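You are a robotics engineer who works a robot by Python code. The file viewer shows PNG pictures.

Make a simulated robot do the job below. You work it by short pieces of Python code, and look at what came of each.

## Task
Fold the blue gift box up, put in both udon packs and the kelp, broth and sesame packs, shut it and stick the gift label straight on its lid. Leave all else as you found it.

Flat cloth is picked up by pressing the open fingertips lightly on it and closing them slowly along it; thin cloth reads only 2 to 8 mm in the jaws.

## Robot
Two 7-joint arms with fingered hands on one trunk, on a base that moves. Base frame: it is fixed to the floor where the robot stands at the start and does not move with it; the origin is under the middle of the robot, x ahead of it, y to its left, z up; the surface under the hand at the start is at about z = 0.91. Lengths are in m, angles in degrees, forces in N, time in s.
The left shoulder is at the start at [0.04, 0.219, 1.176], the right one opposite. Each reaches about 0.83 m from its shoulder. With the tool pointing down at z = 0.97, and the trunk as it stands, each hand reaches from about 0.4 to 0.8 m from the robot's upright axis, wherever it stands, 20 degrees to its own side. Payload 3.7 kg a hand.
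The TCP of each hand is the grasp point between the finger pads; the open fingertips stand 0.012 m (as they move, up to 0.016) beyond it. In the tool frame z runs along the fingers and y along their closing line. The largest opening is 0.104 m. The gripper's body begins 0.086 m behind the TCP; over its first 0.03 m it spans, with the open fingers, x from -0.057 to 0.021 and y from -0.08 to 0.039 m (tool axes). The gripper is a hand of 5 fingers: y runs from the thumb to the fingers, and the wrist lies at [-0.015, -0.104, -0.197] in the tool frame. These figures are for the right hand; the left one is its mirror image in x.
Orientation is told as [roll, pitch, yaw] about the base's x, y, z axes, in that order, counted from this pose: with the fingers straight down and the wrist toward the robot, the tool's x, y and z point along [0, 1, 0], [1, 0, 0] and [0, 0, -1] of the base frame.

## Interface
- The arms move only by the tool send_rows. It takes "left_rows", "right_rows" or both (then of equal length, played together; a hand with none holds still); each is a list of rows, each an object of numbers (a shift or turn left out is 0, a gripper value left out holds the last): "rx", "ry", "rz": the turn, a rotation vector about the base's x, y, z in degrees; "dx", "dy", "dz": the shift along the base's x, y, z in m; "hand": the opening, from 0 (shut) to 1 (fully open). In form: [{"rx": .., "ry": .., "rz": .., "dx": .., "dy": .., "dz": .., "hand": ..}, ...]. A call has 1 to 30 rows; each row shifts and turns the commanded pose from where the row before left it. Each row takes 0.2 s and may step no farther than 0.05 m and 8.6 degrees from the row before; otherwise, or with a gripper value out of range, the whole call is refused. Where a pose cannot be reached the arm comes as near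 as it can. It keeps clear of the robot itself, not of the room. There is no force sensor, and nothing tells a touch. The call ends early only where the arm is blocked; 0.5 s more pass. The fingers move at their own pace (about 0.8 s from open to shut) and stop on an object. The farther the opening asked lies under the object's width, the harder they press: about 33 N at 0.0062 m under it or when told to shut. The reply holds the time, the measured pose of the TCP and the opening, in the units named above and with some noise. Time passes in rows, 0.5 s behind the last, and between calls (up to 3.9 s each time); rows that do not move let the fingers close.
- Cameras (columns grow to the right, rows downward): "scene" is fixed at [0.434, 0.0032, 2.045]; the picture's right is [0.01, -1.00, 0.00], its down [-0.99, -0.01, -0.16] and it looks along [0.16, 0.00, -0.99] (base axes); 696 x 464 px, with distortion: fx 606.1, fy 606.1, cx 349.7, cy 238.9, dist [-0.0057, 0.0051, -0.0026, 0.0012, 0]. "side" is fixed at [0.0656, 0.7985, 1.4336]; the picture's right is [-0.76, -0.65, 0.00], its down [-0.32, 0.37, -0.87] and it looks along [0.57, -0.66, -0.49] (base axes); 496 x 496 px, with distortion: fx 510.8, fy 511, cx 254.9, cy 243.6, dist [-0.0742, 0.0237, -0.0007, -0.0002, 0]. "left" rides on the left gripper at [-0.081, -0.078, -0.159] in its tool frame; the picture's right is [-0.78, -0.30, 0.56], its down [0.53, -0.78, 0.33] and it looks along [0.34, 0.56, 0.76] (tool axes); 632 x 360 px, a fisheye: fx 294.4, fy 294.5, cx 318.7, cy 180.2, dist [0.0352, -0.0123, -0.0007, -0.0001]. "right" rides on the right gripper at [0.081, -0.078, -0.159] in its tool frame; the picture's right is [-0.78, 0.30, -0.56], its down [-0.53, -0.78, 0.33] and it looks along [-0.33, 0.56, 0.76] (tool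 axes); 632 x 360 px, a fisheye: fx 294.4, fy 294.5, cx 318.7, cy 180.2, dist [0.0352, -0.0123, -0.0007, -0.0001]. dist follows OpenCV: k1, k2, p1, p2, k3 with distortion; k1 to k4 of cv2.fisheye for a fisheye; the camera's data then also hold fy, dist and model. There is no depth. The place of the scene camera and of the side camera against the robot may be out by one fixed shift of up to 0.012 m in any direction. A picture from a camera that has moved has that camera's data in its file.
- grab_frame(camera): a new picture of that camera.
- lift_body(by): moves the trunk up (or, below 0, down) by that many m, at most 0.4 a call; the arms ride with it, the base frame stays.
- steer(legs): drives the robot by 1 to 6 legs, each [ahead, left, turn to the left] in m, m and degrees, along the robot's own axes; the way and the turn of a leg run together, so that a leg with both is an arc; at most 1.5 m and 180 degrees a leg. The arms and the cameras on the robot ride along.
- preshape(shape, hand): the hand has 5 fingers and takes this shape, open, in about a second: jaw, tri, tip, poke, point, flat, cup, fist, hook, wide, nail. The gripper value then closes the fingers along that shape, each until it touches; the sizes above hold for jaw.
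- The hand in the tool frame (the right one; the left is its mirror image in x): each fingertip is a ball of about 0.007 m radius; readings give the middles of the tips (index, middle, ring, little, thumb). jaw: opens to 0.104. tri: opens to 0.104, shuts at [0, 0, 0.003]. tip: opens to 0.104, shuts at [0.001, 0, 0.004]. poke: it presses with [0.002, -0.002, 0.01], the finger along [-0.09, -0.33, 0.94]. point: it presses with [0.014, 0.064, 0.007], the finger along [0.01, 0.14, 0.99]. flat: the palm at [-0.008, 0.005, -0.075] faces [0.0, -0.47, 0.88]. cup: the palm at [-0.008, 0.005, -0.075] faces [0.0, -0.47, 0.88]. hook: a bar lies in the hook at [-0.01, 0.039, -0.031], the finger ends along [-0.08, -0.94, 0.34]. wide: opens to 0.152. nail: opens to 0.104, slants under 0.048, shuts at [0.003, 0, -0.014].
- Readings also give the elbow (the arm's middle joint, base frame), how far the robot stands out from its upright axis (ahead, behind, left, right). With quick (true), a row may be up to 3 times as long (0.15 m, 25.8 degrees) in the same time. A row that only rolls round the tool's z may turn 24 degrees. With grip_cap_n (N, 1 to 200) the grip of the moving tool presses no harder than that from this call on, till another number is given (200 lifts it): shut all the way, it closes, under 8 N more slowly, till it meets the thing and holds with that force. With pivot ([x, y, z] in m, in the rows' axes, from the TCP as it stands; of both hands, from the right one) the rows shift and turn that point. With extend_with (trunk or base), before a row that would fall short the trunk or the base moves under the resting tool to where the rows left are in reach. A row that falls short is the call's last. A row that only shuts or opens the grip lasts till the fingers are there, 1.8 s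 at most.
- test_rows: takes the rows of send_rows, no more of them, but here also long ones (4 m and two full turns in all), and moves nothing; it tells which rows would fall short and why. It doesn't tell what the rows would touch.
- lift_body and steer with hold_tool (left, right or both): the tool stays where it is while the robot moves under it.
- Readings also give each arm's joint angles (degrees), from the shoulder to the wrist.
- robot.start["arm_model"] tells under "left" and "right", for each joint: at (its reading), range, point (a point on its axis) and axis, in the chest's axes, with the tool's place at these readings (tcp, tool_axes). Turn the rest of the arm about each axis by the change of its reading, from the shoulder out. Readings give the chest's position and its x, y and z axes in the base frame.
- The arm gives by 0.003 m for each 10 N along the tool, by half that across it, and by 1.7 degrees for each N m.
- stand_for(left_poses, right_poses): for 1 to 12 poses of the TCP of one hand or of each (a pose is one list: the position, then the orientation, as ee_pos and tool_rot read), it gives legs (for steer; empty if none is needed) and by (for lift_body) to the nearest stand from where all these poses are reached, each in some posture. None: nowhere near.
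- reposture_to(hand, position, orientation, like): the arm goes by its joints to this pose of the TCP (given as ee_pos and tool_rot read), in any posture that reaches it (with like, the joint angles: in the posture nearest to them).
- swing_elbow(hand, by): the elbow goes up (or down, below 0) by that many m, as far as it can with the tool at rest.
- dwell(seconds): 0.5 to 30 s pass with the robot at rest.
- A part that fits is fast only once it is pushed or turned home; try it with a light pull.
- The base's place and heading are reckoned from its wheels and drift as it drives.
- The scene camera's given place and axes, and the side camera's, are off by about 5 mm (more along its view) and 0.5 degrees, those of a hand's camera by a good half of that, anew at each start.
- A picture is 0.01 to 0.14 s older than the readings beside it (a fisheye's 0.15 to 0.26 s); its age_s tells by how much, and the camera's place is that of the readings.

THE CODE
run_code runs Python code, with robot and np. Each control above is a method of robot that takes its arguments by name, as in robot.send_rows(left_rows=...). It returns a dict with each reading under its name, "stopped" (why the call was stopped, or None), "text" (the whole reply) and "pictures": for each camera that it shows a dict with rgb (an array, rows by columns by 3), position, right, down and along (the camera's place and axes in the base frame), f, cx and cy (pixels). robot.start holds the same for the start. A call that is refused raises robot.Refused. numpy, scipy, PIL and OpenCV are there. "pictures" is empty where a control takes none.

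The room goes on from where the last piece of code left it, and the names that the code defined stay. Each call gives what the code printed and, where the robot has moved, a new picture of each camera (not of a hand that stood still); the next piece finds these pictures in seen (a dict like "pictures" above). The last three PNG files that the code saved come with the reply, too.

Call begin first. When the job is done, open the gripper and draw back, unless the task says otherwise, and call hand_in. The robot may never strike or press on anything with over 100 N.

Request:
begin()

```text
The code runs in /workdir/runs/start0.
t: 0.0
left_ee_pos: [0.4011, 0.1447, 1.1775]
left_tool_rot: [0.1, 0.2, 0.0]
left_gripper_width: 0.1034
left_shape: jaw
left_fingertips: [[-0.0063, 0.0575, 0.0032], [0.0106, 0.0587, 0.0042], [0.0267, 0.0601, 0.0002], [0.0426, 0.057, -0.0194], [0.0003, -0.0588, 0.0015]]
left_joint angles: [103.9, 42.7, -61.4, 122.6, 81.9, -109.3, 74.4]
left_elbow: [0.2767, 0.4185, 1.245]
right_ee_pos: [0.4572, -0.2498, 1.0757]
right_tool_rot: [0.0, 0.1, 0.0]
right_gripper_width: 0.1037
right_shape: jaw
right_fingertips: [[0.0062, 0.0582, 0.0032], [-0.0107, 0.0587, 0.0044], [-0.0281, 0.059, -0.0004], [-0.0432, 0.0572, -0.0187], [0.0002, -0.0586, 0.0021]]
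right_joint angles: [54.7, 42.3, -20.8, 122.5, 51.4, -115.2, 40.2]
right_elbow: [0.2477, -0.4256, 1.0526]
trunk travel left (down, up): [-0.413, 0.059]
robot x, y, heading: [-0.0008, -0.0005, 0.0]
stands out: [0.534, 0.335, 0.495, 0.506]
chest position: [0.0031, 0.0006, 1.1751]
chest axes: [[1.0, 0.0, -0.002], [0.0, 1.0, 0.0003], [0.002, -0.0003, 1.0]]
at 0 s; pictures: scene, right, left, side
```

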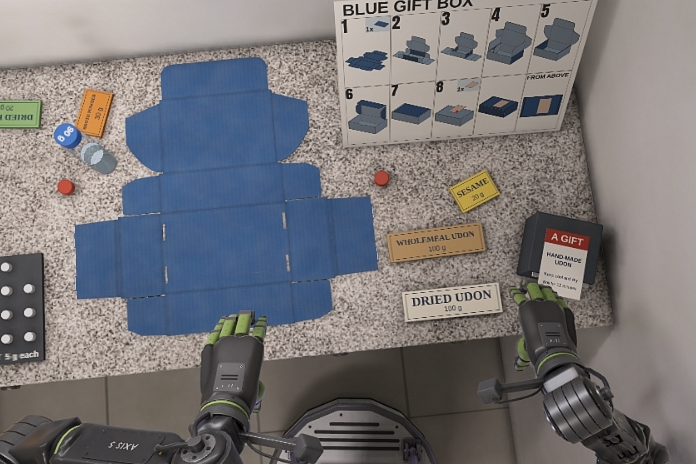

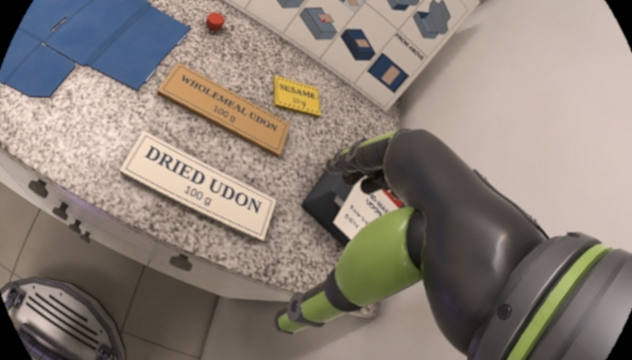

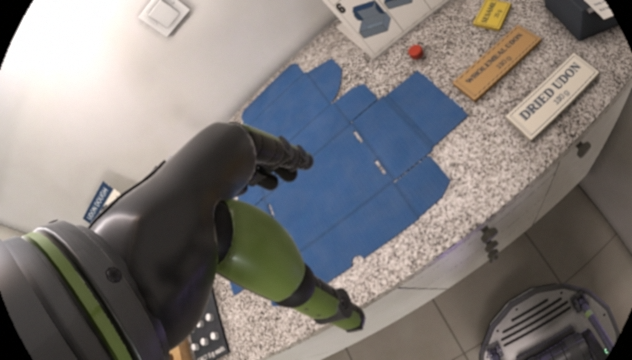

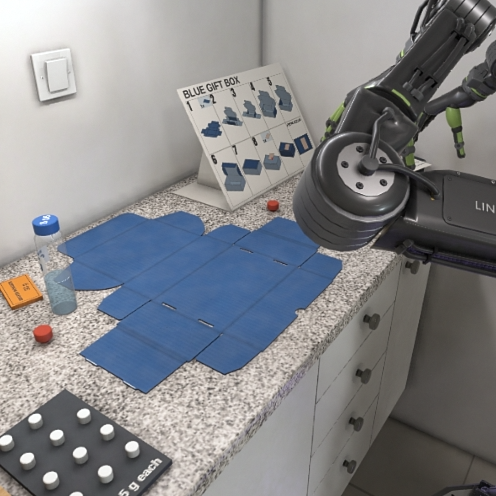

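```python
import numpy as np, cv2, json
from PIL import Image
st=robot.start
print(st.keys())
for k,v in st['pictures'].items():
    print(k,{a:(b if a!='rgb' else b.shape) for a,b in v.items()})
print(json.dumps(st['arm_model'],default=str))
def crop(im,box,s,name):
    x0,y0,x1,y1=box
    c=cv2.resize(np.ascontiguousarray(im[y0:y1,x0:x1]),None,fx=s,fy=s,interpolation=cv2.INTER_CUBIC)
    Image.fromarray(c).save(name)
P=st['pictures']
crop(P['scene']['rgb'],(325,0,605,155),5,'a.png')
crop(P['scene']['rgb'],(50,40,400,350),4,'b.png')
crop(P['side']['rgb'],(0,40,400,420),3,'c.png')
```

```text
dict_keys(['stopped', 'text', 't', 'left_ee_pos', 'left_tool_rot', 'left_gripper_width', 'left_shape', 'left_fingertips', 'left_joint angles', 'left_elbow', 'right_ee_pos', 'right_tool_rot', 'right_gripper_width', 'right_shape', 'right_fingertips', 'right_joint angles', 'right_elbow', 'trunk travel left (down, up)', 'robot x, y, heading', 'stands out', 'chest position', 'chest axes', 'pictures', 'arm_model'])
scene {'position': array([0.434 , 0.0032, 2.045 ]), 'right': array([ 0.0114, -0.9999,  0.    ]), 'down': array([-0.9867, -0.0113, -0.1621]), 'along': array([ 0.1621,  0.0019, -0.9868]), 'f': 606.1, 'cx': 349.7, 'cy': 238.9, 'fy': 606.1, 'dist': array([-0.0057,  0.0051, -0.0026,  0.0012,  0.    ]), 'model': 'radial', 'age_s': 0.065, 'rgb': (464, 696, 3)}
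right {'position': array([ 0.3796, -0.1692,  1.2348]), 'right': array([ 0.2977, -0.7759,  0.5563]), 'down': array([-0.7781, -0.5348, -0.3296]), 'along': array([ 0.5531, -0.3346, -0.7629]), 'f': 294.4, 'cx': 318.7, 'cy': 180.2, 'fy': 294.5, 'dist': array([ 0.0352, -0.0123, -0.0007, -0.0001]), 'model': 'fisheye', 'age_s': 0.175, 'rgb': (360, 632, 3)}
left {'position': array([0.3233, 0.0631, 1.3381]), 'right': array([-0.2954, -0.7756, -0.5578]), 'down': array([-0.7782,  0.5341, -0.3306]), 'along': array([ 0.5542,  0.3365, -0.7613]), 'f': 294.4, 'cx': 318.7, 'cy': 180.2, 'fy': 294.5, 'dist': array([ 0.0352, -0.0123, -0.0007, -0.0001]), 'model': 'fisheye', 'age_s': 0.225, 'rgb': (360, 632, 3)}
side {'position': array([0.0656, 0.7985, 1.4336]), 'right': array([-0.7561, -0.6545,  0.    ]), 'down': array([-0.3225,  0.3725, -0.8702]), 'along': array([ 0.5695, -0.6579, -0.4928]), 'f': 510.8, 'cx': 254.9, 'cy': 243.6, 'fy': 511.0, 'dist': array([-0.0742,  0.0237, -0.0007, -0.0002,  0.    ]), 'model': 'radial', 'age_s': 0.048, 'rgb': (496, 496, 3)}
{"left": {"at": [103.88, 42.68, -61.4, 122.64, 81.92, -109.28, 74.36], "range": [[-66.0, 170.0], [-23.0, 147.0], [-147.0, 147.0], [2.0, 144.0], [-164.0, 164.0], [-115.0, 115.0], [-172.0, 172.0]], "point": [[0.0377, 0.151, 0.0006], [0.0377, 0.2195, 0.0006], [0.1055, 0.284, 0.0175], [0.2731, 0.4216, 0.0691], [0.2905, 0.3409, 0.1177], [0.2913, 0.1599, 0.2007], [0.3246, 0.16, 0.1569]], "axis": [[0.0, -1.0, 0.0003], [-0.2419, 0.0003, 0.9703], [-0.7133, -0.678, -0.1776], [0.5273, -0.3522, -0.7733], [-0.0041, 0.909, -0.4168], [-0.7671, -0.2702, -0.5818], [-0.6042, -0.0005, 0.7968]], "slides": [false, false, false, false, false, false, false], "tcp": [0.3964, 0.145, 0.0038], "tool_axes": [[-0.0008, 1.0, 0.0001], [1.0, 0.0008, 0.003], [0.003, 0.0001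, -1.0]]}, "right": {"at": [54.7, 42.29, -20.81, 122.5, 51.42, -115.21, 40.18], "range": [[-66.0, 170.0], [-23.0, 147.0], [-147.0, 147.0], [2.0, 144.0], [-164.0, 164.0], [-115.0, 115.0], [-172.0, 172.0]], "point": [[0.0377, -0.1503, 0.0007], [0.0376, -0.2188, 0.0007], [0.0952, -0.2828, -0.0398], [0.2441, -0.427, -0.1219], [0.2898, -0.3809, -0.0514], [0.3483, -0.2647, 0.0993], [0.3815, -0.2647, 0.0554]], "axis": [[0.0, -1.0, 0.0003], [-0.5762, -0.0002, -0.8173], [0.6046, -0.673, -0.4261], [-0.3093, -0.6913, 0.653], [0.2941, 0.5834, 0.757], [0.5141, -0.7643, 0.3893], [0.6036, 0.0, -0.7973]], "slides": [false, false, false, false, false, false, false], "tcp": [0.4532, -0.2497, -0.0977], "tool_axes": [[0.0004, 1.0, 0.0003], [1.0, -0.0004, 0.0023], [0.0023, 0.0003, -1.0]]}}
at 0 s; pictures: a.png, b.png, c.png
```

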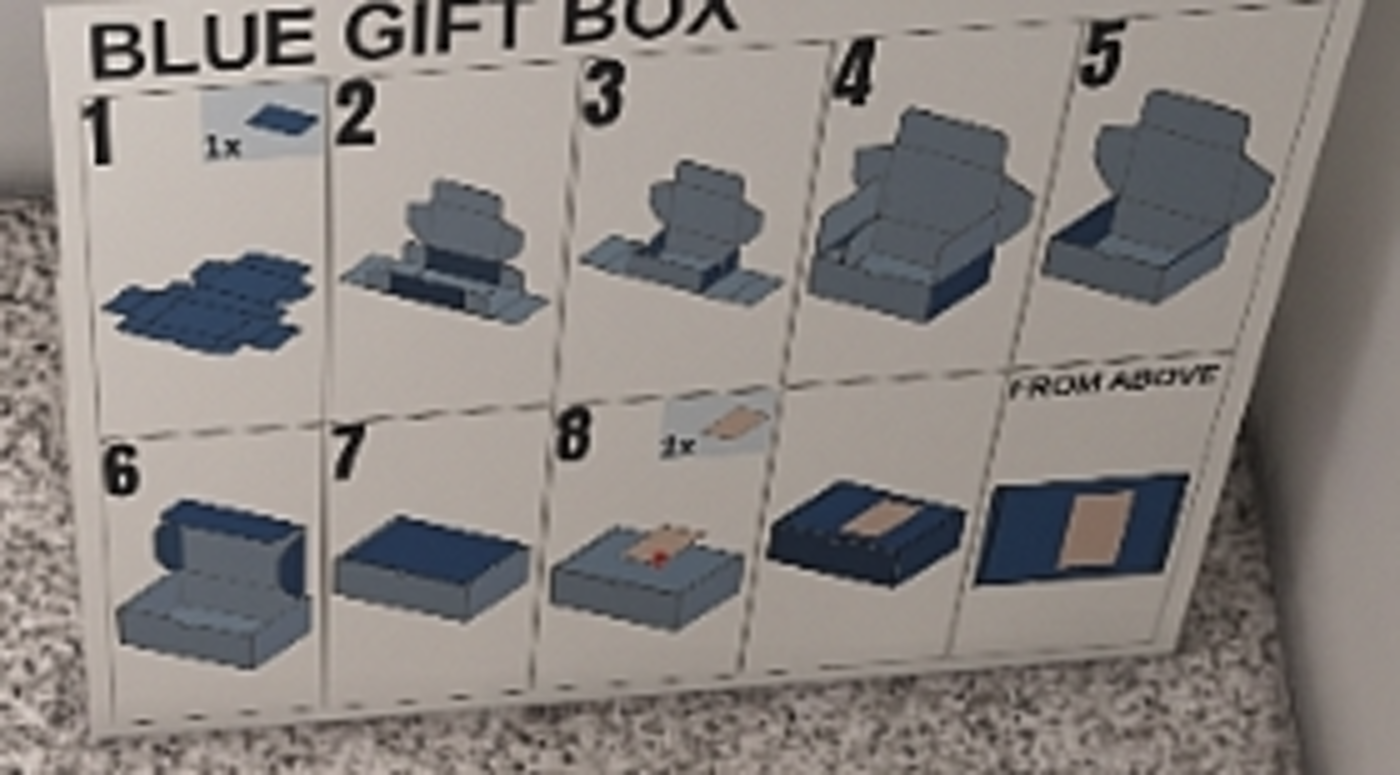

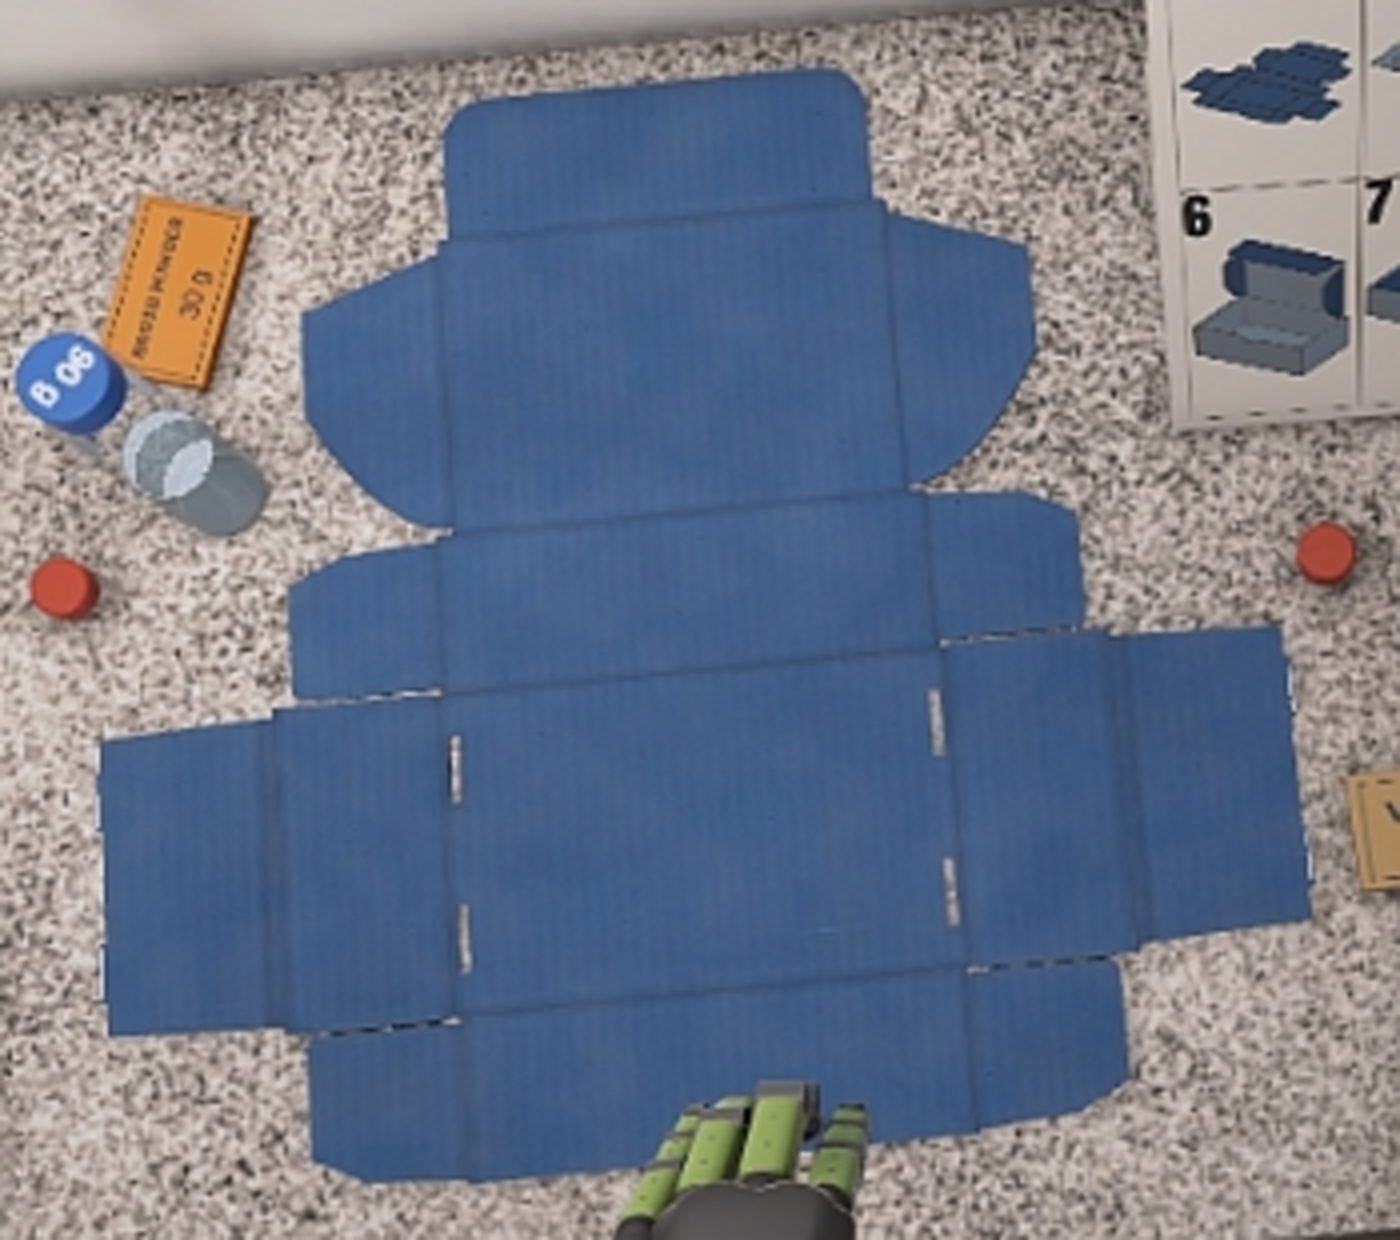

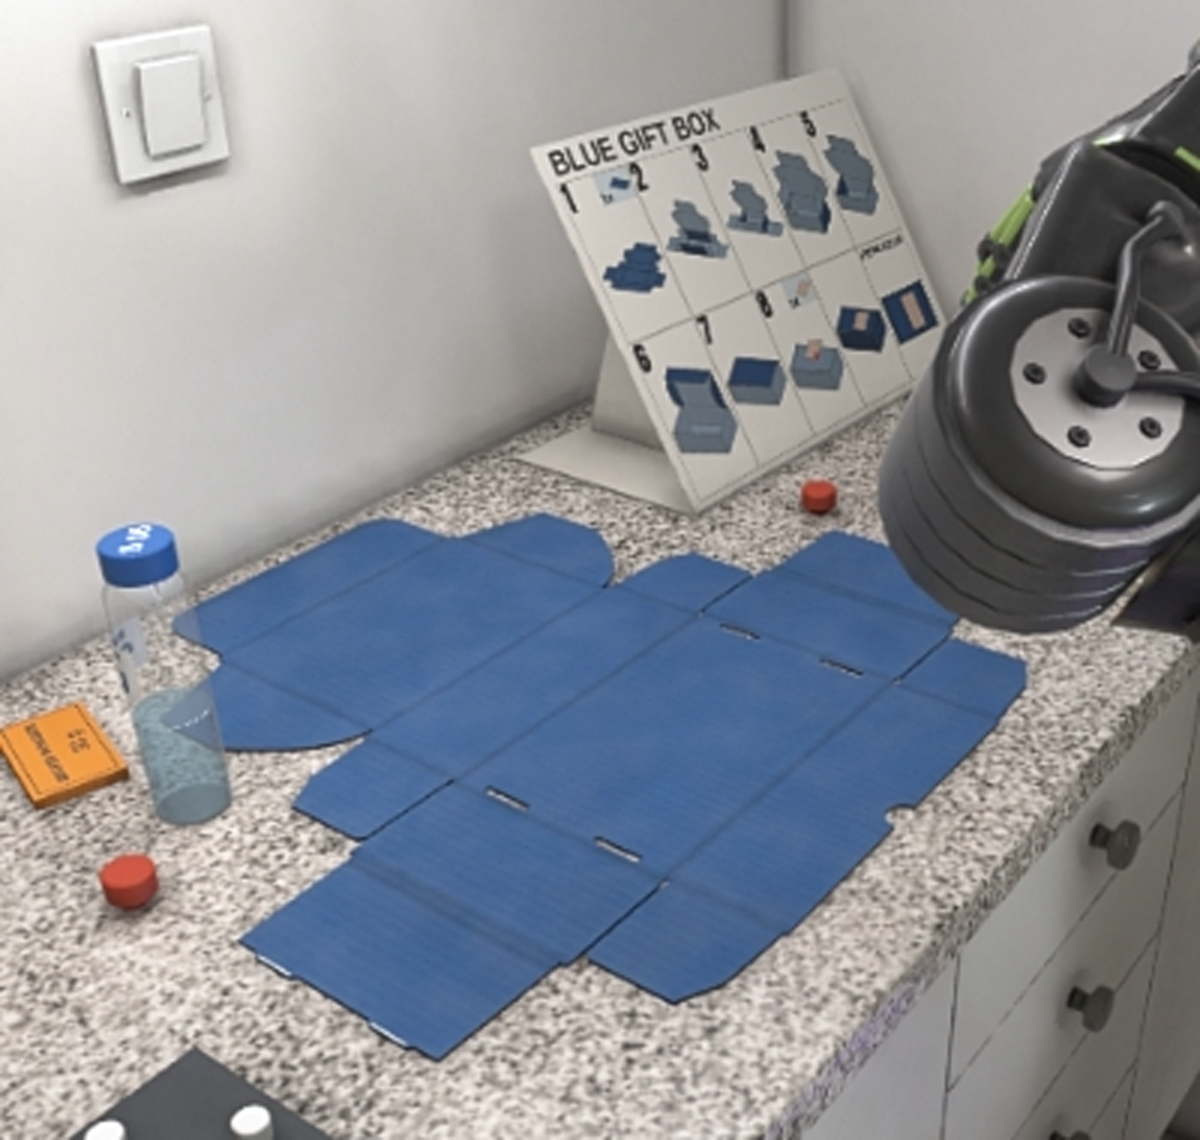

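```python
def ray(c,u,v):
    K=np.array([[c['f'],0,c['cx']],[0,c['fy'],c['cy']],[0,0,1.]])
    p=np.array([[[u,v]]],float)
    if c['model']=='fisheye':
        n=cv2.fisheye.undistortPoints(p,K,np.array(c['dist'],float))[0,0]
    else:
        n=cv2.undistortPoints(p,K,np.array(c['dist'],float))[0,0]
    d=n[0]*np.array(c['right'])+n[1]*np.array(c['down'])+np.array(c['along'])
    return np.array(c['position'],float),d/np.linalg.norm(d)
def onz(c,u,v,z):
    o,d=ray(c,u,v); return o+d*(z-o[2])/d[2]
def proj(c,pts):
    pts=np.atleast_2d(np.array(pts,float))
    R=np.array([c['right'],c['down'],c['along']])
    q=(pts-np.array(c['position']))@R.T
    if c['model']=='fisheye':
        r=np.hypot(q[:,0],q[:,1]); th=np.arctan2(r,q[:,2]); k=c['dist']
        td=th*(1+k[0]*th**2+k[1]*th**4+k[2]*th**6+k[3]*th**8)
        s=td/np.maximum(r,1e-9)
        return np.c_[c['f']*q[:,0]*s+c['cx'],c['fy']*q[:,1]*s+c['cy']]
    x=q[:,0]/q[:,2];y=q[:,1]/q[:,2];k1,k2,p1,p2,k3=c['dist'];r2=x*x+y*y
    f=1+k1*r2+k2*r2**2+k3*r2**3
    xd=x*f+2*p1*x*y+p2*(r2+2*x*x); yd=y*f+p1*(r2+2*y*y)+2*p2*x*y
    return np.c_[c['f']*xd+c['cx'],c['fy']*yd+c['cy']]
def tri(obs):
    A=np.zeros((3,3));b=np.zeros(3);rs=[]
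    for c,u,v in obs:
        o,d=ray(c,u,v);M=np.eye(3)-np.outer(d,d);A+=M;b+=M@o;rs.append((o,M))
    p=np.linalg.solve(A,b)
    return p,[round(float(np.linalg.norm(M@(p-o))),4) for o,M in rs]
np.set_printoptions(precision=4,suppress=True,linewidth=160)
P0=P
S=P['scene'];D=P['side']
def sb(x,y): return (50+(x+0.5)/4-0.5,40+(y+0.5)/4-0.5)
def sc(x,y): return ((x+0.5)/3-0.5,40+(y+0.5)/3-0.5)
pairs={'slotLF':((464,938),(618,849)),'slotLB':((456,768),(507,798)),'slotRF':((951,890),(841,667)),'slotRB':((936,722),(740,631)),
'Lcorner front':((110,1036),(440,1058)),'Lcorner back':((101,742),(240,941)),'lidRfront':((886,203),(445,538))}
for k,(a,b) in pairs.items():
    print(k,tri([(S,*sb(*a)),(D,*sc(*b))]))
def topview(c,z=0.91,x=(0.3,1.05),y=(-0.55,0.75),res=0.001,grid=True):
    xs=np.arange(x[1],x[0],-res);ys=np.arange(y[1],y[0],-res)
    X,Y=np.meshgrid(xs,ys,indexing='ij')
    uv=proj(c,np.c_[X.ravel(),Y.ravel(),np.full(X.size,z)]).reshape(*X.shape,2).astype(np.float32)
    im=cv2.remap(np.ascontiguousarray(c['rgb']),uv[...,0],uv[...,1],cv2.INTER_CUBIC)
    if grid:
        for gx in np.arange(np.ceil(x[0]*20)/20,x[1],0.05):
            r=int(round((x[1]-gx)/res)); cv2.line(im,(0,r),(12,r),(255,255,0),1);cv2.putText(im,'%.2f'%gx,(14,r+4),0,0.4,(255,255,0),1)
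            for gy in np.arange(np.ceil(y[0]*20)/20,y[1],0.05):
                cc=int(round((y[1]-gy)/res)); cv2.circle(im,(cc,r),1,(255,0,0),-1)
        for gy in np.arange(np.ceil(y[0]*20)/20,y[1],0.05):
            cc=int(round((y[1]-gy)/res)); cv2.putText(im,'%.2f'%gy,(cc-14,12),0,0.4,(255,255,0),1)
    return im
Image.fromarray(topview(S)).save('a.png')
Image.fromarray(topview(D,y=(-0.4,0.9))).save('b.png')
```

```text
slotLF (array([0.5519, 0.3527, 0.9139]), [0.0041, 0.0041])
slotLB (array([0.6328, 0.3616, 0.9136]), [0.0041, 0.0041])
slotRF (array([0.5783, 0.1247, 0.9128]), [0.0047, 0.0047])
slotRB (array([0.6582, 0.1339, 0.9133]), [0.0043, 0.0043])
Lcorner front (array([0.503 , 0.5147, 0.9154]), [0.0035, 0.0035])
Lcorner back (array([0.642 , 0.531 , 0.9144]), [0.0032, 0.0032])
lidRfront (array([0.9229, 0.1695, 0.9081]), [0.0075, 0.0075])
at 0 s; pictures: a.png, b.png
```

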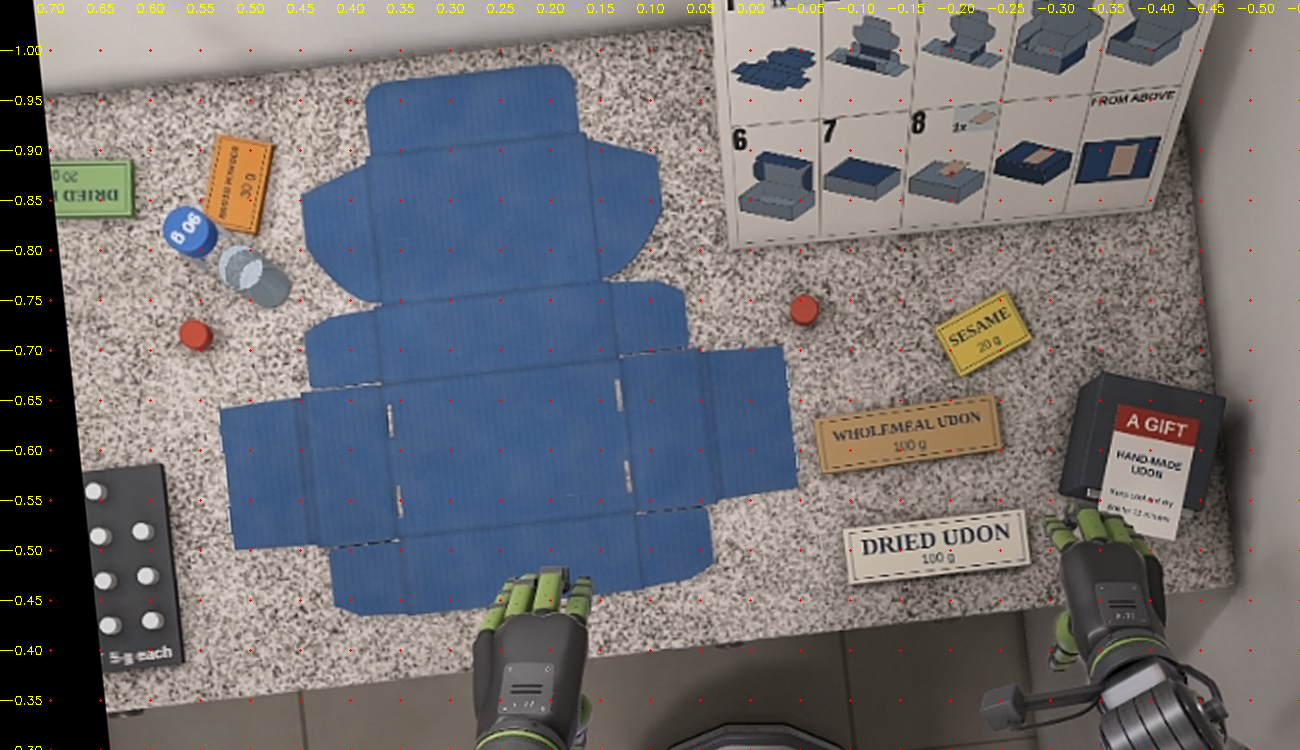

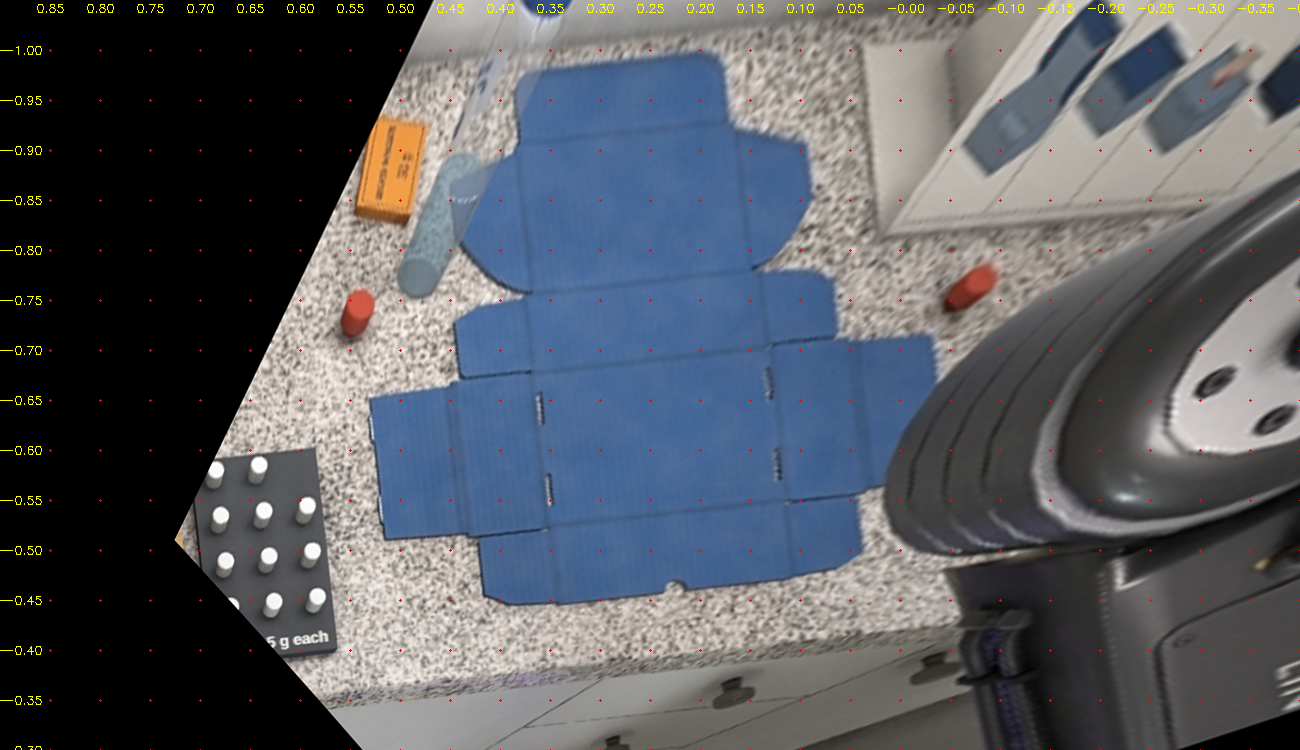

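```python
import time
from scipy.spatial.transform import Rotation as Rot, Slerp
R0=np.array([[0,1,0],[1,0,0],[0,0,-1.]]).T
def Rrpy(r): return Rot.from_euler('xyz',r,degrees=True).as_matrix()@R0
def rpy(R): return Rot.from_matrix(R@R0.T).as_euler('xyz',degrees=True)
def Rx(a): return Rot.from_euler('x',a,degrees=True).as_matrix()
def Ry(a): return Rot.from_euler('y',a,degrees=True).as_matrix()
def Rz(a): return Rot.from_euler('z',a,degrees=True).as_matrix()
AM=st['arm_model']
def fk(h,q,full=False):
    m=AM[h];R=np.eye(3);t=np.zeros(3);pts=[];axs=[]
    for i in range(7):
        a=np.array(m['axis'][i]);a/=np.linalg.norm(a);p=np.array(m['point'][i])
        pts.append(R@p+t);axs.append(R@a)
        Ri=Rot.from_rotvec(a*np.radians(q[i]-m['at'][i])).as_matrix()
        t=t+R@(p-Ri@p);R=R@Ri
    tcp=R@np.array(m['tcp'])+t;Rt=R@np.array(m['tool_axes']).T
    return (tcp,Rt,np.array(pts),np.array(axs)) if full else (tcp,Rt)
for h in('left','right'):
    print(h,fk(h,[0,0,0,0,0,0,0],True))
r=robot.grab_frame(camera='scene');print(r.keys()); print(r['text'])
print(onz(S,360,400,0.25),onz(S,360,400,0.3),onz(S,360,400,0.15))
print(robot.test_rows(left_rows=[{'dx':0.15,'dy':0.2,'dz':-0.22}])['text'])
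```

```text
left (array([ 0.0041,  0.2043, -0.8298]), array([[ 0.    ,  0.7999, -0.6001],
       [ 1.    , -0.0001, -0.0001],
       [-0.0002, -0.6001, -0.7999]]), array([[ 0.0377,  0.151 ,  0.0006],
       [ 0.0377,  0.2195,  0.0006],
       [ 0.0379,  0.2195, -0.0945],
       [ 0.0584,  0.2194, -0.3165],
       [ 0.0386,  0.2194, -0.4102],
       [ 0.039 ,  0.2193, -0.6093],
       [ 0.0391,  0.2194, -0.6643]]), array([[ 0.    , -1.    ,  0.0003],
       [ 1.    ,  0.    ,  0.0021],
       [-0.0021,  0.0003,  1.    ],
       [ 0.0001, -1.    ,  0.0003],
       [-0.002 ,  0.0003,  1.    ],
       [ 0.    , -1.    ,  0.0003],
       [-0.0021,  0.0002,  1.    ]]))
right (array([ 0.004 , -0.204 , -0.8297]), array([[ 0.0001,  0.7999, -0.6002],
       [ 1.    , -0.0002, -0.0001],
       [-0.0002, -0.6002, -0.7999]]), array([[ 0.0377, -0.1503,  0.0007],
       [ 0.0376, -0.2188,  0.0008],
       [ 0.0379, -0.2188, -0.0944],
       [ 0.0583, -0.2189, -0.3164],
       [ 0.0384, -0.2189, -0.4101],
       [ 0.0389, -0.2189, -0.6092],
       [ 0.039 , -0.2189, -0.6642]]), array([[ 0.    , -1.    ,  0.0003],
       [-1.    ,  0.    , -0.002 ],
       [ 0.002 , -0.0003, -1.    ],
       [ 0.    , -1.    ,  0.0003],
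       [ 0.0021, -0.0003, -1.    ],
       [-0.    , -1.    ,  0.0003],
       [ 0.002 , -0.0002, -1.    ]]))
dict_keys(['stopped', 'text', 'taken', 'pictures'])
taken
[ 0.2587 -0.0283  0.25  ] [ 0.2636 -0.0274  0.3   ] [ 0.2489 -0.03    0.15  ]
every row is in reach
left fingertips at the last pose, as now bent (base frame): [[0.608, 0.339, 0.955], [0.609, 0.356, 0.954], [0.61, 0.373, 0.958], [0.607, 0.388, 0.977], [0.491, 0.345, 0.956]]
at 0 s; pictures: scene, side
```

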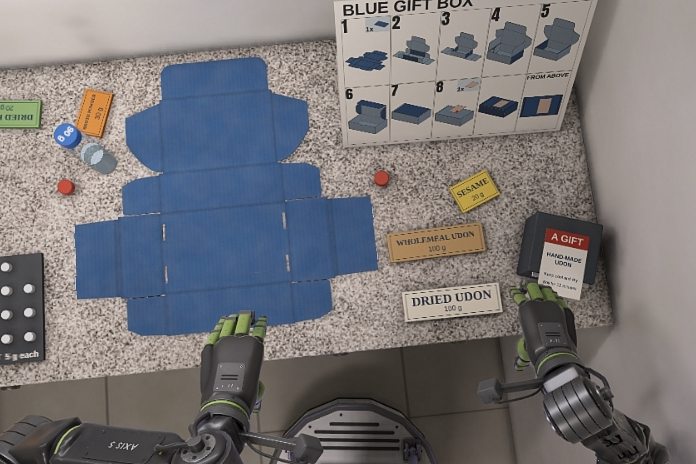

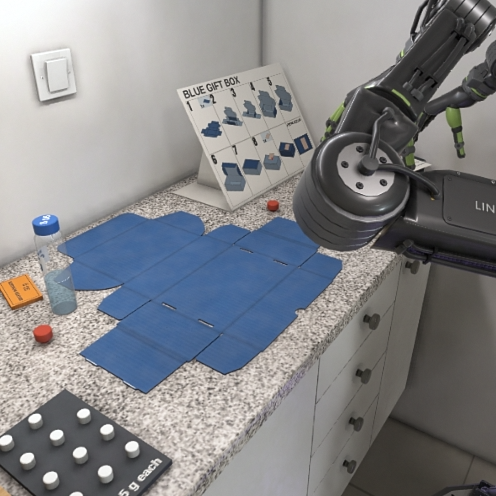

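```python
class G: pass
g=G(); g.last=st; g.cmd={}; g.open={'left':1.0,'right':1.0}; g.log=[]
def meas(h,r=None):
    r=r or g.last
    return np.array(r[h+'_ee_pos'],float),Rrpy(r[h+'_tool_rot'])
def sync(hs=('left','right')):
    for h in hs: g.cmd[h]=meas(h)
sync()
def upd(r):
    g.last=r; g.log.append({k:v for k,v in r.items() if k not in('pictures',)})
    if r.get('stopped'): print('STOPPED:',r['stopped'])
    return r
def mkrows(h,wps,ns,start=None):
    p,R=start or g.cmd[h]; rows=[]; o=g.open[h]
    for wp,n in zip(wps,ns):
        p1,R1,o1=wp
        p1=p if p1 is None else np.array(p1,float); R1=R if R1 is None else R1
        rv=Rot.from_matrix(R1@R.T).as_rotvec(degrees=True)/n; d=(p1-p)/n
        for i in range(n):
            row=dict(dx=float(d[0]),dy=float(d[1]),dz=float(d[2]),rx=float(rv[0]),ry=float(rv[1]),rz=float(rv[2]))
            if o1 is not None: row['hand']=float(np.clip(o+(o1-o)*(i+1)/n,0,1))
            rows.append(row)
        p,R=p1,R1
        if o1 is not None:o=o1
    return rows
def nsteps(h,wps,v,w):
    p,R=g.cmd[h];ns=[]
    for p1,R1,o1 in wps:
        p1=p if p1 is None else np.array(p1,float); R1=R if R1 is None else R1
        a=np.degrees(Rot.from_matrix(R1@R.T).magnitude())
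        ns.append(int(max(1,np.ceil(np.linalg.norm(p1-p)/v-1e-6),np.ceil(a/w-1e-6)))); p,R=p1,R1
    return ns
def applyrows(h,rows):
    p,R=g.cmd[h]
    for r in rows:
        p=p+np.array([r['dx'],r['dy'],r['dz']]);R=Rot.from_rotvec([r['rx'],r['ry'],r['rz']],degrees=True).as_matrix()@R
        if 'hand' in r: g.open[h]=r['hand']
    g.cmd[h]=(p,R)
def err(h):
    p,R=meas(h);pc,Rc=g.cmd[h]
    return (p-pc)*1000,Rot.from_matrix(R@Rc.T).as_rotvec(degrees=True)
def go(left=None,right=None,v=0.03,w=6,quiet=False,**kw):
    W={h:x for h,x in(('left',left),('right',right)) if x is not None}
    W={h:([x] if isinstance(x,tuple) else x) for h,x in W.items()}
    ns=np.max([nsteps(h,x,v,w) for h,x in W.items()],axis=0)
    rows={h:mkrows(h,x,ns) for h,x in W.items()}
    N=int(sum(ns))
    for i in range(0,N,30):
        r=upd(robot.send_rows(**{h+'_rows':rows[h][i:i+30] for h in rows},**kw))
        for h in rows: applyrows(h,rows[h][i:i+30])
        if r['stopped']:
            print(r['text'][:600]); sync(rows.keys()); raise RuntimeError('stopped')
    if not quiet:
        for h in W:
            e=err(h);print(h,'pos',meas(h)[0],'rot',r[h+'_tool_rot'],'err mm',e[0].round(1),e[1].round(1),'w',r[h+'_gripper_width'])
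    return r
def shape(h,s):
    r=upd(robot.preshape(shape=s,hand=h)); g.open[h]=1.0; return r
def pic(cam):
    return robot.grab_frame(camera=cam)['pictures'][cam]
def around(c,p,half=60,s=5):
    u,v=proj(c,p)[0];u=int(u);v=int(v)
    im=cv2.copyMakeBorder(np.ascontiguousarray(c['rgb']),half*2,half*2,half*2,half*2,cv2.BORDER_CONSTANT)
    u=int(np.clip(u,-half,c['rgb'].shape[1]+half));v=int(np.clip(v,-half,c['rgb'].shape[0]+half))
    return cv2.resize(im[v+half:v+3*half,u+half:u+3*half],None,fx=s,fy=s,interpolation=cv2.INTER_CUBIC),(u-half,v-half,s)
def save(im,n): Image.fromarray(np.ascontiguousarray(im)).save(n)
r=go(left=([0.52,0.33,1.10],Rrpy([0,-20,-40]),None))
print(r['text'])
r=shape('left','nail')
for o in(1.0,0.45,0.2,0):
    r=go(left=(None,None,o));r=upd(robot.dwell(seconds=0.5))
    print(o,r['left_gripper_width'],r['left_fingertips'])
```

```text
left pos [0.5179 0.3305 1.1   ] rot [0.0, -20.4, -39.8] err mm [-2.1  0.5  0. ] [-0.3 -0.3  0.2] w 0.1038
t: 2.9
left_ee_pos: [0.5179, 0.3305, 1.1]
left_tool_rot: [0.0, -20.4, -39.8]
left_gripper_width: 0.1038
left_shape: jaw
left_fingertips: [[-0.0063, 0.0575, 0.0032], [0.0106, 0.0587, 0.0042], [0.0267, 0.0601, 0.0002], [0.0426, 0.057, -0.0194], [0.0003, -0.0588, 0.0015]]
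left_joint angles: [74.3, 76.5, -56.7, 97.6, 109.5, -54.3, -23.5]
left_elbow: [0.1303, 0.5239, 1.1587]
right_ee_pos: [0.4574, -0.249, 1.0753]
right_tool_rot: [0.0, 0.2, 0.0]
right_gripper_width: 0.1037
right_shape: jaw
right_fingertips: [[0.0062, 0.0582, 0.0032], [-0.0107, 0.0587, 0.0044], [-0.0281, 0.059, -0.0004], [-0.0432, 0.0572, -0.0187], [0.0002, -0.0586, 0.0021]]
right_joint angles: [55.4, 42.1, -20.9, 122.1, 51.7, -115.7, 40.2]
right_elbow: [0.245, -0.426, 1.051]
left joints allow a turn about the tool's z of: [140.0, -190.0]
trunk travel left (down, up): [-0.413, 0.059]
robot x, y, heading: [-0.0008, -0.0005, 0.0]
stands out: [0.593, 0.337, 0.589, 0.504]
chest position: [0.0018, 0.0001, 1.1728]
chest axes: [[1.0, 0.0, -0.0017], [0.0, 1.0, -0.0006], [0.0017, 0.0006, 1.0]]
left pos [0.5179 0.3306 1.0999] rot [0.0, -20.4, -39.8] err mm [-2.1  0.6 -0.1] [-0.3 -0.3  0.2] w 0.0977
1.0 0.0977 [[0.0001, 0.0584, 0.0023], [0.0087, -0.004, -0.0464], [0.0245, -0.0068, -0.0551], [0.0356, -0.0081, -0.0621], [0.0001, -0.0595, 0.0023]]
left pos [0.5179 0.3305 1.0999] rot [0.0, -20.4, -39.8] err mm [-2.1  0.5 -0.1] [-0.3 -0.3  0.2] w 0.0475
0.45 0.0469 [[-0.0002, 0.0303, -0.0146], [0.0087, -0.004, -0.0464], [0.0245, -0.0068, -0.0551], [0.0368, -0.0075, -0.061], [-0.0005, -0.0311, -0.0139]]
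left pos [0.5179 0.3305 1.0999] rot [0.0, -20.4, -39.8] err mm [-2.1  0.5 -0.1] [-0.3 -0.3  0.2] w 0.0203
0.2 0.0206 [[-0.0029, 0.0167, -0.0143], [0.0087, -0.004, -0.0464], [0.0245, -0.0068, -0.0551], [0.0364, -0.008, -0.062], [-0.0016, -0.0182, -0.0154]]
left pos [0.5179 0.3305 1.0999] rot [0.0, -20.4, -39.8] err mm [-2.1  0.5 -0.1] [-0.3 -0.3  0.2] w 0.0001
0 0.0001 [[-0.0051, 0.0031, -0.0142], [0.0088, -0.0033, -0.0513], [0.025, -0.007, -0.06], [0.0357, -0.0079, -0.0658], [-0.0023, -0.006, -0.0143]]
at 12 s; pictures: scene, left, side
```

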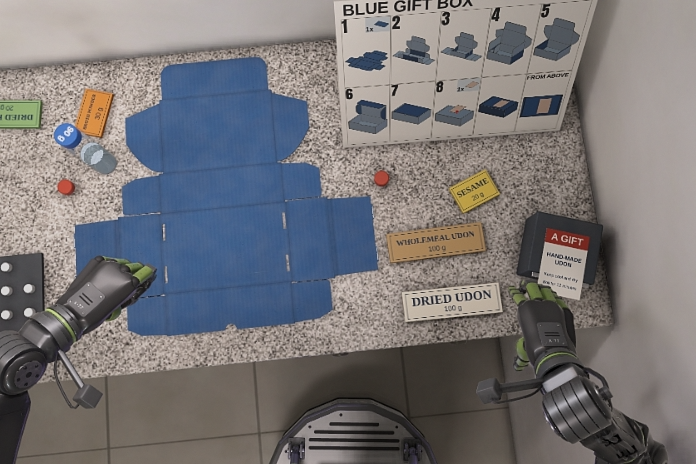

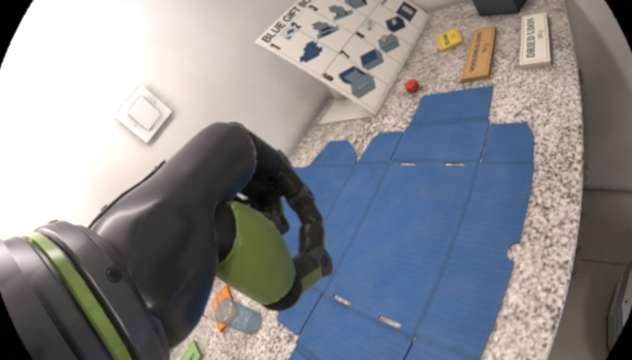

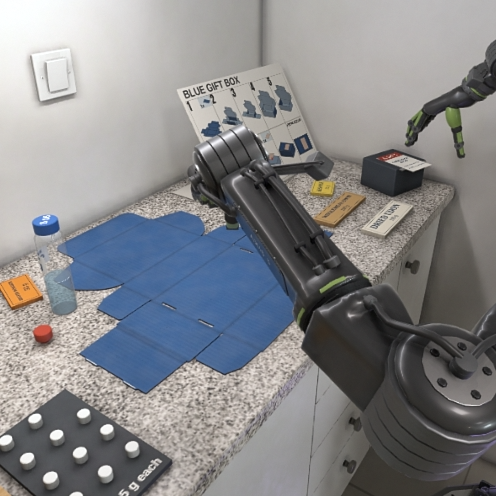

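```python
CAMT={'right':(np.array([0.081,-0.078,-0.159]),None),'left':(np.array([-0.081,-0.078,-0.159]),None)}
for h in('left','right'):
    c=P0[h];p,R=meas(h,st)
    CAMT[h]=(R.T@(c['position']-p),R.T@np.array([c['right'],c['down'],c['along']]).T)
    print(CAMT[h])
def camat(h,p,R):
    c=dict(P0[h]);c['position']=p+R@CAMT[h][0];A=R@CAMT[h][1];c['right'],c['down'],c['along']=A.T;return c
def chest(r=None):
    r=r or g.last
    return np.array(r['chest position']),np.array(r['chest axes']).T
from scipy.optimize import least_squares
def ik(h,p,R,q0=None,ch=None,wq=0.0003):
    cp,cR=ch or chest(); pt=cR.T@(np.array(p)-cp);Rt=cR.T@R
    rng=np.array(AM[h]['range'],float)
    q=np.array(q0 if q0 is not None else g.last[h+'_joint angles'],float);q=np.clip(q,rng[:,0]+1,rng[:,1]-1)
    for it in range(80):
        t,Rr,pts,axs=fk(h,q,True)
        e=np.r_[pt-t,0.2*Rot.from_matrix(Rt@Rr.T).as_rotvec()]
        if np.linalg.norm(e)<2e-4:break
        J=np.r_[np.cross(axs,t-pts).T,0.2*axs.T]
        w=np.ones(7)
        for k in range(3):
            Jw=J*w;dq=w*(Jw.T@np.linalg.solve(Jw@Jw.T+2e-4*np.eye(6),e));dq=np.degrees(dq)
            bad=((q+dq<rng[:,0]+1)|(q+dq>rng[:,1]-1))&(w>0)
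            if not bad.any():break
            w[bad&((q<rng[:,0]+1.5)|(q>rng[:,1]-1.5))]=0
        dq*=min(1,15/max(1e-9,abs(dq).max()));q=np.clip(q+dq,rng[:,0]+1,rng[:,1]-1)
    pts=pts@cR.T+cp
    return q,float(np.linalg.norm(e)),pts
def test(left=None,right=None,pr=True):
    W={h:x for h,x in(('left',left),('right',right)) if x is not None}
    W={h:([x] if isinstance(x,tuple) else x) for h,x in W.items()}
    rows={h+'_rows':mkrows(h,x,[1]*len(x)) for h,x in W.items()}
    t=robot.test_rows(**rows)['text']
    if pr: print(t)
    return t
pl=np.array([0.56,0.27,1.09]);Rl=Rrpy([0,0,0])
pr_=np.array([0.63,0.13,1.07]);Rr_=Rrpy([0,-45,65])
c=camat('right',pr_,Rr_);print(c['position'],proj(c,pl))
print(ik('right',pr_,Rr_))
test(left=(pl,Rl,None),right=(pr_,Rr_,None))
```

```text
(array([-0.0813, -0.0784, -0.1605]), array([[-0.7766,  0.5335,  0.3352],
       [-0.2935, -0.777 ,  0.5569],
       [ 0.5575,  0.3342,  0.7599]]))
(array([ 0.0806, -0.0779, -0.159 ]), array([[-0.7759, -0.5348, -0.3346],
       [ 0.2967, -0.7775,  0.5544],
       [-0.5568,  0.331 ,  0.7619]]))
[0.4862 0.0123 1.1273] [[200.0456  92.3906]]
(array([ 61.0296,   3.0249, -38.8122,  64.9196,  83.3046, -42.0153, -40.9167]), 0.00015620957583872472, array([[ 0.0395, -0.1501,  1.1735],
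       [ 0.0394, -0.2186,  1.1736],
       [ 0.1226, -0.2236,  1.1276],
       [ 0.3247, -0.2229,  1.0336],
       [ 0.4063, -0.1782,  1.0564],
       [ 0.5533, -0.0697,  1.1356],
       [ 0.5763, -0.0203,  1.128 ]]))
every row is in reach
left fingertips at the last pose, as now bent (base frame): [[0.562, 0.266, 1.104], [0.556, 0.279, 1.148], [0.555, 0.295, 1.155], [0.553, 0.307, 1.16], [0.553, 0.268, 1.105]]
right fingertips at the last pose, as now bent (base frame): [[0.642, 0.171, 1.11], [0.658, 0.165, 1.11], [0.672, 0.156, 1.112], [0.68, 0.136, 1.124], [0.612, 0.093, 1.027]]
at 15 s; pictures: scene, side
```

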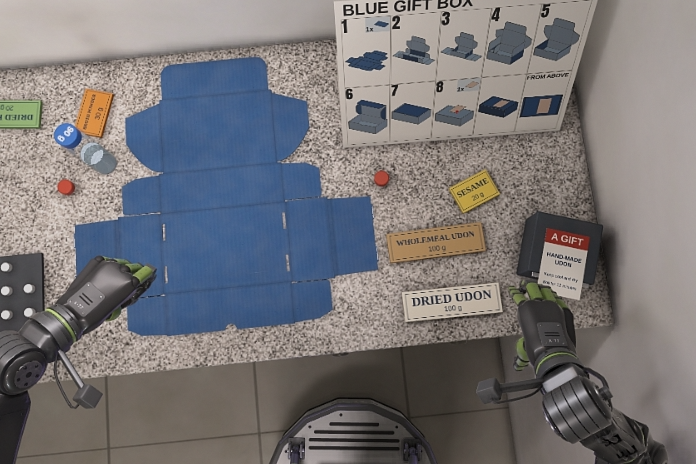

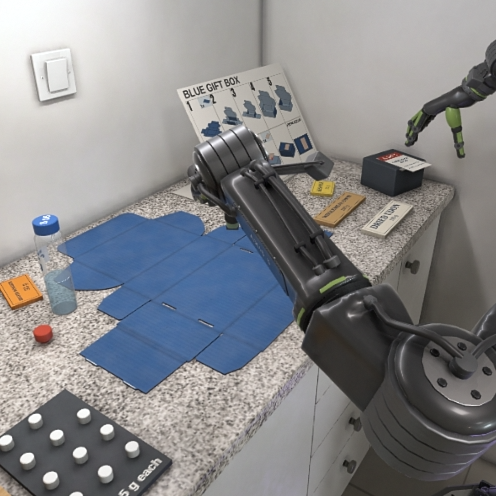

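```python
go(left=([0.48,0.28,1.13],Rrpy([0,-15,-20]),0.4),right=([0.46,-0.25,1.14],Rrpy([0,-15,10]),None))
r=upd(robot.steer(legs=[[0,0,6.3],[0,0.175,0]]));sync()
print(r['text'])
```

```text
STOPPED: stopped in row 3 (right hand): the arm was blocked; the commanded pose is now the measured one
t: 17.7
left_ee_pos: [0.5106, 0.317, 1.1064]
left_tool_rot: [0.0, -18.9, -35.7]
left_gripper_width: 0.0299
left_shape: nail
left_fingertips: [[-0.0014, 0.0214, -0.0143], [0.0083, -0.0046, -0.047], [0.0256, -0.0066, -0.0558], [0.0363, -0.0081, -0.0643], [-0.0013, -0.022, -0.015]]
left_joint angles: [76.5, 77.4, -57.9, 103.7, 101.6, -53.9, -11.6]
left_elbow: [0.1276, 0.5264, 1.1664]
right_ee_pos: [0.4598, -0.2476, 1.0909]
right_tool_rot: [0.4, -3.5, 2.4]
right_gripper_width: 0.1038
right_shape: jaw
right_fingertips: [[0.0062, 0.0582, 0.0032], [-0.0107, 0.0587, 0.0044], [-0.0281, 0.059, -0.0004],
Traceback (most recent call last):
  File "code6", line 2, in <module>
    go(left=([0.48,0.28,1.13],Rrpy([0,-15,-20]),0.4),right=([0.46,-0.25,1.14],Rrpy([0,-15,10]),None))
    ~~^^^^^^^^^^^^^^^^^^^^^^^^^^^^^^^^^^^^^^^^^^^^^^^^^^^^^^^^^^^^^^^^^^^^^^^^^^^^^^^^^^^^^^^^^^^^^^^
  File "code4", line 53, in go
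    print(r['text'][:600]); sync(rows.keys()); raise RuntimeError('stopped')
                                               ^^^^^^^^^^^^^^^^^^^^^^^^^^^^^
RuntimeError: stopped
at 18 s; pictures: scene, right, left, side
```

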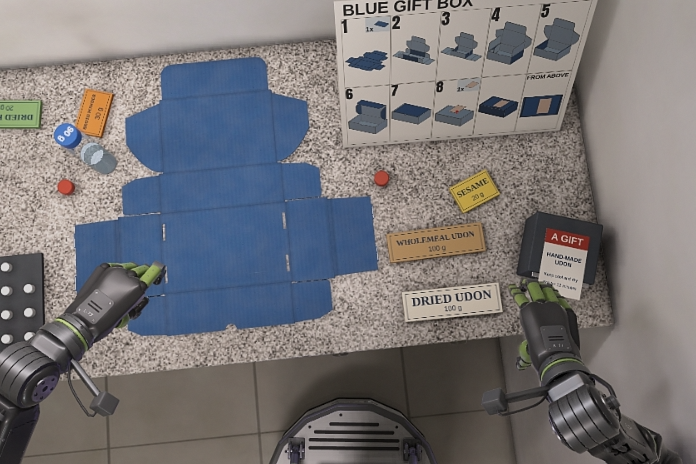

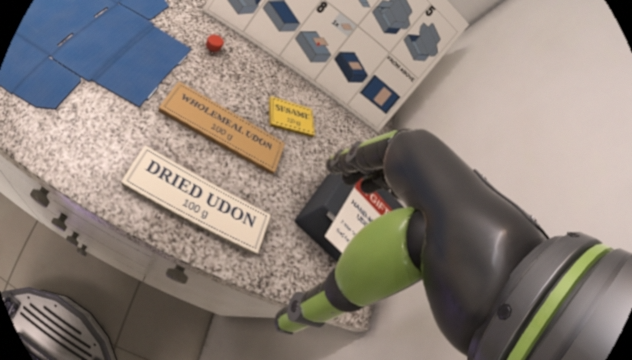

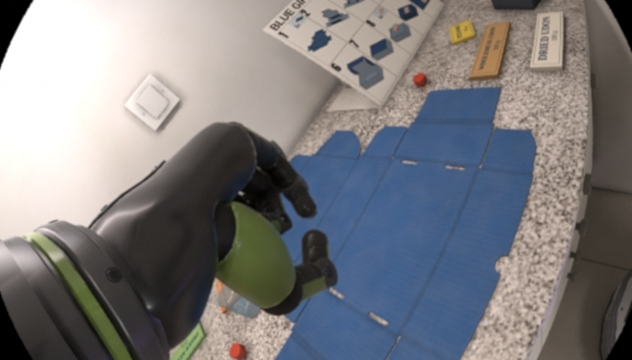

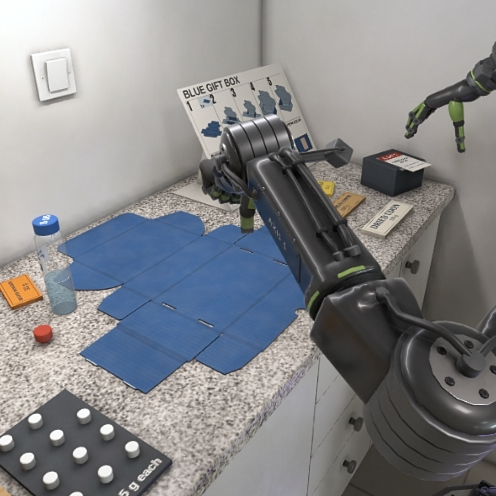

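```python
print(g.last['text'][600:])
r=upd(robot.steer(legs=[[0,0.174,0],[0.019,0,6.3]]));sync()
print(r['text'])
```

```text
[-0.0432, 0.0572, -0.0187], [0.0002, -0.0586, 0.0021]]
right_joint angles: [56.6, 45.6, -21.5, 123.7, 54.6, -110.9, 40.3]
right_elbow: [0.2362, -0.4395, 1.0617]
left joints allow a turn about the tool's z of: [160.0, -180.0]
right joints allow a turn about the tool's z of: [140.0, -210.0]
trunk travel left (down, up): [-0.412, 0.06]
robot x, y, heading: [-0.0008, -0.0005, 0.0]
stands out: [0.552, 0.336, 0.594, 0.517]
chest position: [0.0017, 0.002, 1.1732]
chest axes: [[1.0, -0.0004, -0.0022], [0.0004, 1.0, -0.0017], [0.0022, 0.0017, 1.0]]
stopped in row 3 (right hand): the arm was blocked; the commanded pose is now the measured one
t: 20.4
left_ee_pos: [0.4922, 0.5468, 1.1057]
left_tool_rot: [0.0, -18.9, -29.5]
left_gripper_width: 0.0313
left_shape: nail
left_fingertips: [[-0.0014, 0.0214, -0.0143], [0.0083, -0.0046, -0.047], [0.025, -0.0071, -0.0545], [0.0371, -0.0076, -0.0621], [-0.002, -0.0236, -0.0148]]
left_joint angles: [76.4, 77.5, -57.9, 103.7, 101.8, -53.8, -11.8]
left_elbow: [0.0881, 0.7105, 1.1672]
right_ee_pos: [0.5035, -0.022, 1.0904]
right_tool_rot: [0.4, -3.5, 8.6]
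right_gripper_width: 0.1038
right_shape: jaw
right_fingertips: [[0.0062, 0.0582, 0.0032], [-0.0107, 0.0587, 0.0044], [-0.0281, 0.059, -0.0004], [-0.0432, 0.0572, -0.0187], [0.0002, -0.0586, 0.0021]]
right_joint angles: [56.7, 45.5, -21.6, 123.8, 54.5, -111.0, 40.4]
right_elbow: [0.3072, -0.2393, 1.0665]
trunk travel left (down, up): [-0.411, 0.06]
robot x, y, heading: [0.0199, 0.1759, 6.6]
stands out: [0.552, 0.336, 0.593, 0.518]
chest position: [0.0236, 0.1751, 1.1737]
chest axes: [[0.994, 0.1089, -0.0023], [-0.1089, 0.994, -0.0009], [0.0021, 0.0012, 1.0]]
at 20 s; pictures: scene, right, left, side
```

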